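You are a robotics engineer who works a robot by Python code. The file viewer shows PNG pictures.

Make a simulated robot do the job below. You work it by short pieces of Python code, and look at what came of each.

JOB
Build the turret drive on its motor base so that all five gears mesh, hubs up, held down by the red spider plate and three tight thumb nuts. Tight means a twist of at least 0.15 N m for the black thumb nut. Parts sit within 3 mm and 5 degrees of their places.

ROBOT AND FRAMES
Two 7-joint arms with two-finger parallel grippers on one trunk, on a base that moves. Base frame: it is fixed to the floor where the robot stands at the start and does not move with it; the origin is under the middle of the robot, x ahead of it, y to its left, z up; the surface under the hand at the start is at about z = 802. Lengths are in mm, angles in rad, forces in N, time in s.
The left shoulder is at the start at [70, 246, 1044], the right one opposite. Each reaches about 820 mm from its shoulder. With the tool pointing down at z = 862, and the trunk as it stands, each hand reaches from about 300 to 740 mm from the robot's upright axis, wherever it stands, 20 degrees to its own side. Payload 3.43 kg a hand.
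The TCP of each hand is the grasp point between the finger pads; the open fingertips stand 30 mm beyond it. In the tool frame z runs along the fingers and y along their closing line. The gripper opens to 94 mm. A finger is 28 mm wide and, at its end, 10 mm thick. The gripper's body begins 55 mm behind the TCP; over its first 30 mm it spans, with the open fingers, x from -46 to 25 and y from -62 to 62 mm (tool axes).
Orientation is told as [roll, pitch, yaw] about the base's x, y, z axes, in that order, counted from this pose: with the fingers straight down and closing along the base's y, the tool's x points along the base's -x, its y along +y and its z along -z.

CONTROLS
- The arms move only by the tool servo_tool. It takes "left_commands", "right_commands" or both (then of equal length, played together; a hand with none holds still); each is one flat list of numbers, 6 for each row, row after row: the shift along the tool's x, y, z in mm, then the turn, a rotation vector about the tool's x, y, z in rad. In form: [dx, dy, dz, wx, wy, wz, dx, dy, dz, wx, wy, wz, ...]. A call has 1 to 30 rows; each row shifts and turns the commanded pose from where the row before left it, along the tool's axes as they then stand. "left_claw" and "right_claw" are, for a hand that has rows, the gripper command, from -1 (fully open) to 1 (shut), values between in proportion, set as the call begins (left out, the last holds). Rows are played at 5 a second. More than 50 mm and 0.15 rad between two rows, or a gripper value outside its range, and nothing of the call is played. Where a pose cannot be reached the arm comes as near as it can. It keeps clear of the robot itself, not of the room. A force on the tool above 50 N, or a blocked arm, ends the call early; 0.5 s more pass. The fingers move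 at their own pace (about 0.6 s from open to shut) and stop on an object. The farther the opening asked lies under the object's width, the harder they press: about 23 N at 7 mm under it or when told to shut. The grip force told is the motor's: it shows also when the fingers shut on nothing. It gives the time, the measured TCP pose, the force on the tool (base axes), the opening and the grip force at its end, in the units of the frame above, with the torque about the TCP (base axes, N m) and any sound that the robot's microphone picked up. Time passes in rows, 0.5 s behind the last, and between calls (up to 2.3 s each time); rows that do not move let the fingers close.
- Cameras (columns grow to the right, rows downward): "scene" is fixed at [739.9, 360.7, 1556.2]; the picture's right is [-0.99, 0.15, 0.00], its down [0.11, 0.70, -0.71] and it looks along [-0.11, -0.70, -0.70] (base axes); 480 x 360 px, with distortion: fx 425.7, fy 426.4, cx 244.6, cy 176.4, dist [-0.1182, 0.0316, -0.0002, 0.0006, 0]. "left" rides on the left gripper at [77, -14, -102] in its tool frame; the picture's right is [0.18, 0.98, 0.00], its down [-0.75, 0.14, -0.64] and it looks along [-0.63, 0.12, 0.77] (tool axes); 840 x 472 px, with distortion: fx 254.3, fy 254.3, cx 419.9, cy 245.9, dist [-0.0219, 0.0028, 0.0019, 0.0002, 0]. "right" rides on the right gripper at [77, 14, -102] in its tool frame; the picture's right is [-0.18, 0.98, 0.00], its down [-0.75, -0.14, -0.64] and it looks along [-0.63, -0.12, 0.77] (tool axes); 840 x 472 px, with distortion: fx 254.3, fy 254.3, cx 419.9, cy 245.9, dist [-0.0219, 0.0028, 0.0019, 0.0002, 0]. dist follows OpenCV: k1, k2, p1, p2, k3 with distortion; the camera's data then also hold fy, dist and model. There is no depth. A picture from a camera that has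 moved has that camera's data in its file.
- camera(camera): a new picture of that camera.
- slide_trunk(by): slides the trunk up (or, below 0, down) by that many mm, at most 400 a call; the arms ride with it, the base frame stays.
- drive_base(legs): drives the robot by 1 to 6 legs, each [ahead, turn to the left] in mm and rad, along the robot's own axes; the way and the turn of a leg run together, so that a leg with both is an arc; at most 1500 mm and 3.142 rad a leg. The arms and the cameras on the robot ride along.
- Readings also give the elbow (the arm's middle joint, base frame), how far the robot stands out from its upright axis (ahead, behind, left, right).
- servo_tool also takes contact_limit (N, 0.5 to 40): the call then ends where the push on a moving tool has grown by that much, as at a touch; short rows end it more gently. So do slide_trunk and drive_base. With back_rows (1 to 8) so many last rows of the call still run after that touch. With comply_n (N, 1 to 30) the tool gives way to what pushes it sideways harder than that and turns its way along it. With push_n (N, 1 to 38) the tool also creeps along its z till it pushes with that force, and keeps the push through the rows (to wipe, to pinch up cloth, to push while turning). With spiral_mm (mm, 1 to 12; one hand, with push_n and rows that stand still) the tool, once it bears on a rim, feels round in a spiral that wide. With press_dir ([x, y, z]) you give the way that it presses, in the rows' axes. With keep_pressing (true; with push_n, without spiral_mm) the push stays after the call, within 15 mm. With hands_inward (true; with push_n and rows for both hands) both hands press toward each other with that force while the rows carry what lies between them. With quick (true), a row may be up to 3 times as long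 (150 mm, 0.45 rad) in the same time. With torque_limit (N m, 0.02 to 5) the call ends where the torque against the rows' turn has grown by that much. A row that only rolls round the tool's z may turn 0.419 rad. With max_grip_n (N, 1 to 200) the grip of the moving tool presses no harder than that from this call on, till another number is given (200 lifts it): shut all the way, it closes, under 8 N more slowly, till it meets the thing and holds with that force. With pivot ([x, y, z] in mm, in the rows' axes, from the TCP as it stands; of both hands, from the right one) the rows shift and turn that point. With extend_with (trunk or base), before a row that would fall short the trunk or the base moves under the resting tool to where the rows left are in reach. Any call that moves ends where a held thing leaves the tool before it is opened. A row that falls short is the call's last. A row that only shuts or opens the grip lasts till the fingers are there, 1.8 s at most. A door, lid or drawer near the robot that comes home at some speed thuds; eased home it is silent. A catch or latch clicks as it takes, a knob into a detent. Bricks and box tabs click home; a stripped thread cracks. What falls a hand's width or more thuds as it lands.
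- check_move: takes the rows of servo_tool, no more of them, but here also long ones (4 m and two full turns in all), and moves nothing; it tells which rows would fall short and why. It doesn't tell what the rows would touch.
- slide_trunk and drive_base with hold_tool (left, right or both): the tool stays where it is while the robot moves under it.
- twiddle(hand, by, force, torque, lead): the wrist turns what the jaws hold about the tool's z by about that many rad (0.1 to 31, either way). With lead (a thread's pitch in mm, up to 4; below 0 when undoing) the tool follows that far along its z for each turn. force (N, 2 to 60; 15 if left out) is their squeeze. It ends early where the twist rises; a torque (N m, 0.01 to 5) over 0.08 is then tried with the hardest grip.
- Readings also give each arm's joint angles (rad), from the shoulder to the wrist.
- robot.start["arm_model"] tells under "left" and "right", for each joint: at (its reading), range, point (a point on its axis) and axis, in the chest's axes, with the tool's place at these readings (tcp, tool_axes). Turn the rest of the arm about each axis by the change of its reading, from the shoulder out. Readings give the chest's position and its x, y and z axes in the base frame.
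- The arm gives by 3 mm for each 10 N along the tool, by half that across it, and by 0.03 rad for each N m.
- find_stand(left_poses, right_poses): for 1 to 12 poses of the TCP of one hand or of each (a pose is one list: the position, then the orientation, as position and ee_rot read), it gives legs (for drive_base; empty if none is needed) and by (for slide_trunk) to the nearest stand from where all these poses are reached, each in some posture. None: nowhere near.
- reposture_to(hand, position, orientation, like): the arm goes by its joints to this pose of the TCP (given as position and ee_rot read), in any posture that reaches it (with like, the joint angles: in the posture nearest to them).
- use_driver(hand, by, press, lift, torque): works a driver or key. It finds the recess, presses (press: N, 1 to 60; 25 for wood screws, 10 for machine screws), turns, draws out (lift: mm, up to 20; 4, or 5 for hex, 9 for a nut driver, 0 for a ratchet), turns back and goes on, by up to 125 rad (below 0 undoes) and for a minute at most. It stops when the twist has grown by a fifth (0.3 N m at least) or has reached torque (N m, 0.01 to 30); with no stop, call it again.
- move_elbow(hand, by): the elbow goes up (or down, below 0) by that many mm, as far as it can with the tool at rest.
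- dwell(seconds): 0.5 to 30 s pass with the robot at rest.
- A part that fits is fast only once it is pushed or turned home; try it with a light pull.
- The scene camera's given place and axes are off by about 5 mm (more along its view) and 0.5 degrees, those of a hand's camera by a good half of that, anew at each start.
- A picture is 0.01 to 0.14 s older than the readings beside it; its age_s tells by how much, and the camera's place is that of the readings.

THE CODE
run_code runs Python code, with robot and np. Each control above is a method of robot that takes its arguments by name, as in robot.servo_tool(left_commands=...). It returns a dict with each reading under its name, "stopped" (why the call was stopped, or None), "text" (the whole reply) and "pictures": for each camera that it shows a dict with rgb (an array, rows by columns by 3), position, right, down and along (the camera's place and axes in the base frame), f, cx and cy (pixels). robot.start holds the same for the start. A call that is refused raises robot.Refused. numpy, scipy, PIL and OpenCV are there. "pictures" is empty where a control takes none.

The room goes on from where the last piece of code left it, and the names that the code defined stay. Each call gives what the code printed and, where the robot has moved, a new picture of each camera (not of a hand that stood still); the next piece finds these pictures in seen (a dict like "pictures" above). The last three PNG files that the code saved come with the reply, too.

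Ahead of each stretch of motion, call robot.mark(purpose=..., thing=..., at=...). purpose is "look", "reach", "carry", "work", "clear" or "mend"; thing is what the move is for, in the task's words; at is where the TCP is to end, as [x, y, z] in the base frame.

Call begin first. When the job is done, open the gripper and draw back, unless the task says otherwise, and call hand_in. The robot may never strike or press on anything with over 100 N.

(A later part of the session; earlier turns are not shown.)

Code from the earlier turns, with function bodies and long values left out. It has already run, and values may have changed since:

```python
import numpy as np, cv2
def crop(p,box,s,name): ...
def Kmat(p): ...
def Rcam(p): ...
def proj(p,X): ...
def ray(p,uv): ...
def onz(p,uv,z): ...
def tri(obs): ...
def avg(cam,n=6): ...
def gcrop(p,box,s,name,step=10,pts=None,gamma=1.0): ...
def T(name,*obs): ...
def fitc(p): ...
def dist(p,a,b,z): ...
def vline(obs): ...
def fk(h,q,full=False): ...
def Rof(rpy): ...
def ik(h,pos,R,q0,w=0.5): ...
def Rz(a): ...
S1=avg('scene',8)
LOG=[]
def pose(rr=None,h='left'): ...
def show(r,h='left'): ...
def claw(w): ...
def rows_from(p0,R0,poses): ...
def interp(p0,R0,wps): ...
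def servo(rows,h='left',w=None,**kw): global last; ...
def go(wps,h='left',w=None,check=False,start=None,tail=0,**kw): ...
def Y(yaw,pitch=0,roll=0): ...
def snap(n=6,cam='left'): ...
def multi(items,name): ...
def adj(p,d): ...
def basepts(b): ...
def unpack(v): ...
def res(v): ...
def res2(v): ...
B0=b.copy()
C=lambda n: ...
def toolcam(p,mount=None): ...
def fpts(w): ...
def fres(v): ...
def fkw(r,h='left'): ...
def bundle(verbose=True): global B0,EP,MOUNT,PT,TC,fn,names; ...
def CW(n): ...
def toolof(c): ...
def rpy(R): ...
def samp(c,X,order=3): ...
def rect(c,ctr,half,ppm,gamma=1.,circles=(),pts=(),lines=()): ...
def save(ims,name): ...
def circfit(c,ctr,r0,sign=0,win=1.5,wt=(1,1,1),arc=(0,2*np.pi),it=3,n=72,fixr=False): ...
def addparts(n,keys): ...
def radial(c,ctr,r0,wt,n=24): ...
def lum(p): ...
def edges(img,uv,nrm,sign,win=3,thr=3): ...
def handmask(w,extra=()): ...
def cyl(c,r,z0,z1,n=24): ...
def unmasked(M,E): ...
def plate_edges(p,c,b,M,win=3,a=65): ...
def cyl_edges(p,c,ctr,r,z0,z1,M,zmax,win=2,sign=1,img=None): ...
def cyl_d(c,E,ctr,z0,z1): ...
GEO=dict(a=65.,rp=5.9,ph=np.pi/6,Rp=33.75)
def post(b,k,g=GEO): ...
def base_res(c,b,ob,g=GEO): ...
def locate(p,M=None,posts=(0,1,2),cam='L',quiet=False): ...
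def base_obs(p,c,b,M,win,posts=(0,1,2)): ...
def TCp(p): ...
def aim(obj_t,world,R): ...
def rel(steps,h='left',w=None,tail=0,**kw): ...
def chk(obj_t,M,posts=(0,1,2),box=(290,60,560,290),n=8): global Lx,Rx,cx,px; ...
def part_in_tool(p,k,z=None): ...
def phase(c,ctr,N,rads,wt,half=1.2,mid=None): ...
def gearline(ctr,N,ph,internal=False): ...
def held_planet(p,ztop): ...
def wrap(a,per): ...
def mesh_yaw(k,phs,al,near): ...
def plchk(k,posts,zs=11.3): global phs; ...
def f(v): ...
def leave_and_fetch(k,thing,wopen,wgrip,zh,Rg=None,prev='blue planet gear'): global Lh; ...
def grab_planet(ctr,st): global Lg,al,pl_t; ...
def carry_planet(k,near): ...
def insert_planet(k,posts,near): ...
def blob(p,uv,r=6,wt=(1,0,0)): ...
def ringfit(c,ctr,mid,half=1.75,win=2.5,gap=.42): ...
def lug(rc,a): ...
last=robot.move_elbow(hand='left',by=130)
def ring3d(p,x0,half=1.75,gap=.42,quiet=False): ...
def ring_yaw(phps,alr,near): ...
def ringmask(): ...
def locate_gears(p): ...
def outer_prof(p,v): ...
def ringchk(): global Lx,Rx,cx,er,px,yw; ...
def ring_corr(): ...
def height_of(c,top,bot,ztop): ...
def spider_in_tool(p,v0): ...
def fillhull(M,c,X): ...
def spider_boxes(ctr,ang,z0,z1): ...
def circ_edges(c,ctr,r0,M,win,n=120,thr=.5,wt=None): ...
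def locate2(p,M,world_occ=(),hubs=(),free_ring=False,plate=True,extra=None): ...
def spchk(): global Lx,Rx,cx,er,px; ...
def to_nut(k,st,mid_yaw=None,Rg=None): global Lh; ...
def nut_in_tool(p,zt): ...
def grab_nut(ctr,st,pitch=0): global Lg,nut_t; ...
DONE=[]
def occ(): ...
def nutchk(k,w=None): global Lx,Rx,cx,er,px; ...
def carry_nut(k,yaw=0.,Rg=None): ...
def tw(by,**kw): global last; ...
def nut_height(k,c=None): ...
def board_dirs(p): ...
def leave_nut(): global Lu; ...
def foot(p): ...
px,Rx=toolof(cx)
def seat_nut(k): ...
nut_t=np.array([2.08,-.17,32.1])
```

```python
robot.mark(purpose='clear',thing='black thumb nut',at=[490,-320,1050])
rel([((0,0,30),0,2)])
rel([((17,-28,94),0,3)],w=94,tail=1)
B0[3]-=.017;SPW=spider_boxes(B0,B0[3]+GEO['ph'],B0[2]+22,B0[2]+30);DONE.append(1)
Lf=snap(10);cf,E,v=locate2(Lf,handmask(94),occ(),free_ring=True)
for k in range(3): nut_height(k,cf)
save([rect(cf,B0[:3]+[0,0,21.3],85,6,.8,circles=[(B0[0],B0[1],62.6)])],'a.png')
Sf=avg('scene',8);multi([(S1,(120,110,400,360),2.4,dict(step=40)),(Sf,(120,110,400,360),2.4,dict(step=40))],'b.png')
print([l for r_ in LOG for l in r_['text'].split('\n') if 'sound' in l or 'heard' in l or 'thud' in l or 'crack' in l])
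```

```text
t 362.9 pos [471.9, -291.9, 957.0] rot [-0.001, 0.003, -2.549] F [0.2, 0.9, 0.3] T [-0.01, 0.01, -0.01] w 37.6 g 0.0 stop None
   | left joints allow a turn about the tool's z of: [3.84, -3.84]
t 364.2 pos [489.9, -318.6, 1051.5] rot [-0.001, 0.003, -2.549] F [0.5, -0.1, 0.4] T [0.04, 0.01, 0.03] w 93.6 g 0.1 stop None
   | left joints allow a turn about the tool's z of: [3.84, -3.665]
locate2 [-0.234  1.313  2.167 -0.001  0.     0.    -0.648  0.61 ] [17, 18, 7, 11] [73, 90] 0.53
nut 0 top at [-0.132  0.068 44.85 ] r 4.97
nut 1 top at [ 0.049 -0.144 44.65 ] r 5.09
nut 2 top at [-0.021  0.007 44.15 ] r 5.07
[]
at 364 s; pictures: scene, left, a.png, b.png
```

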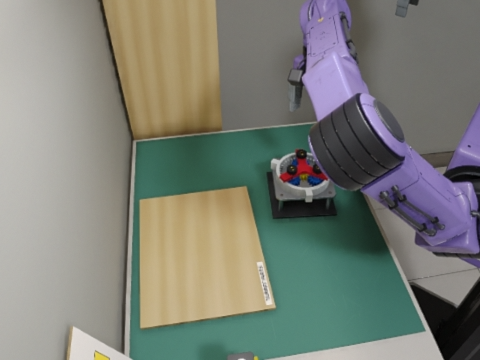

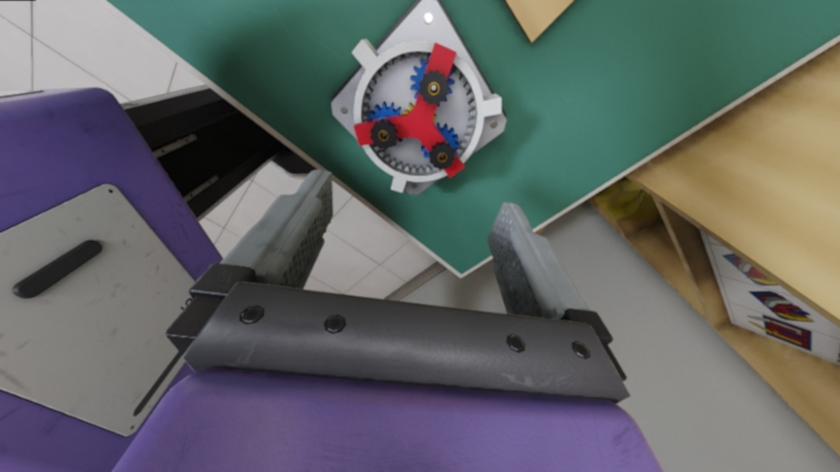

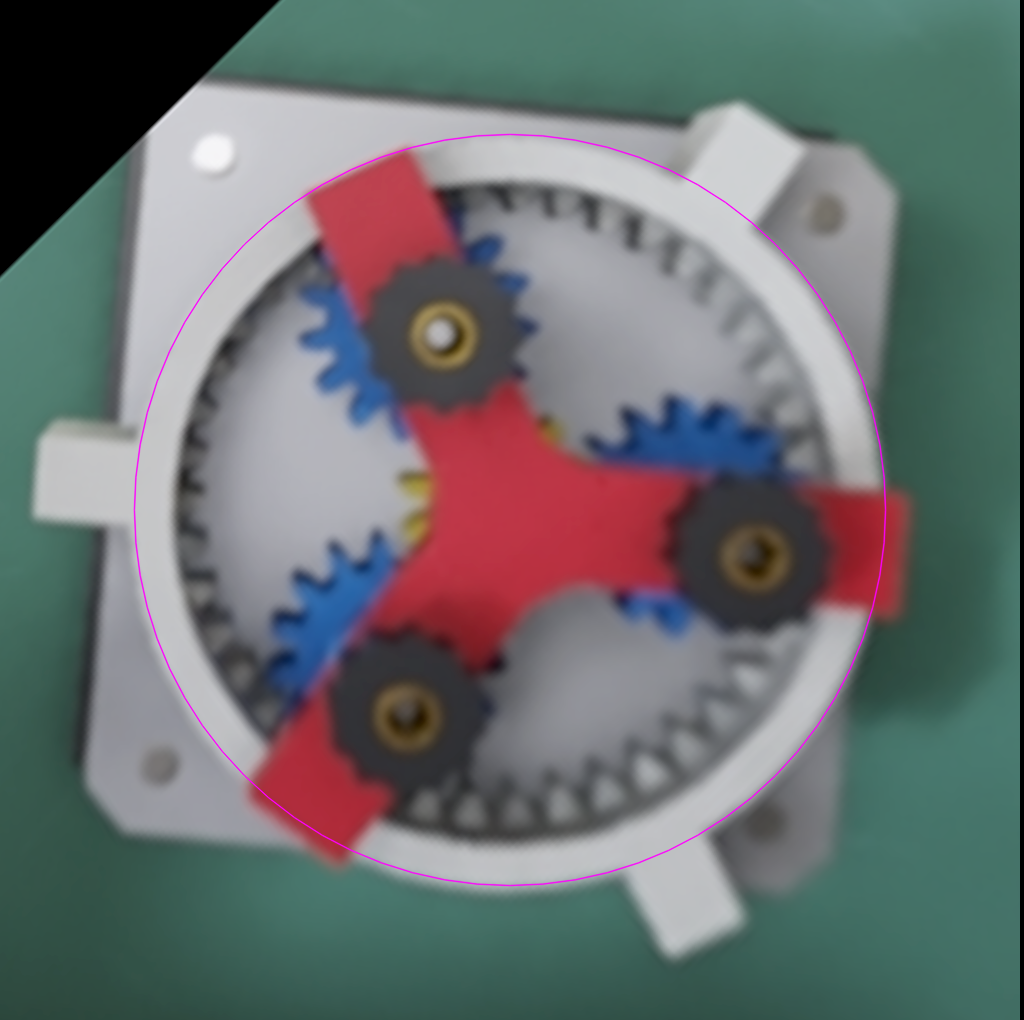

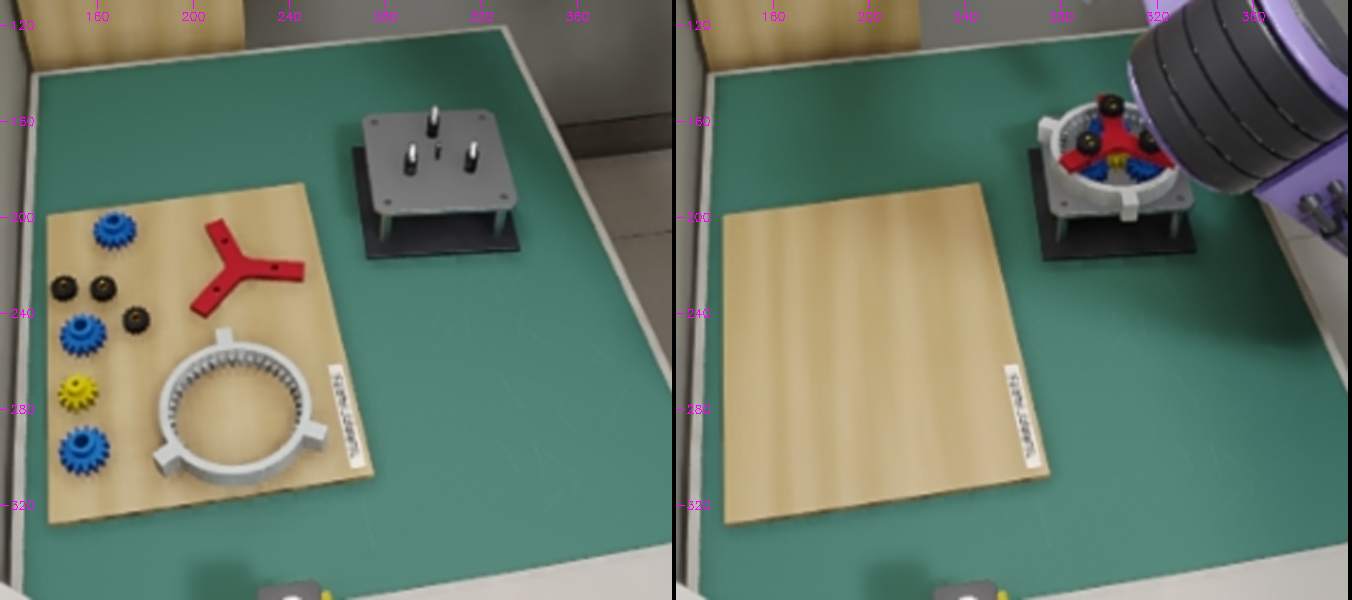

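Request:
hand_in()

```text
Handed in.
```

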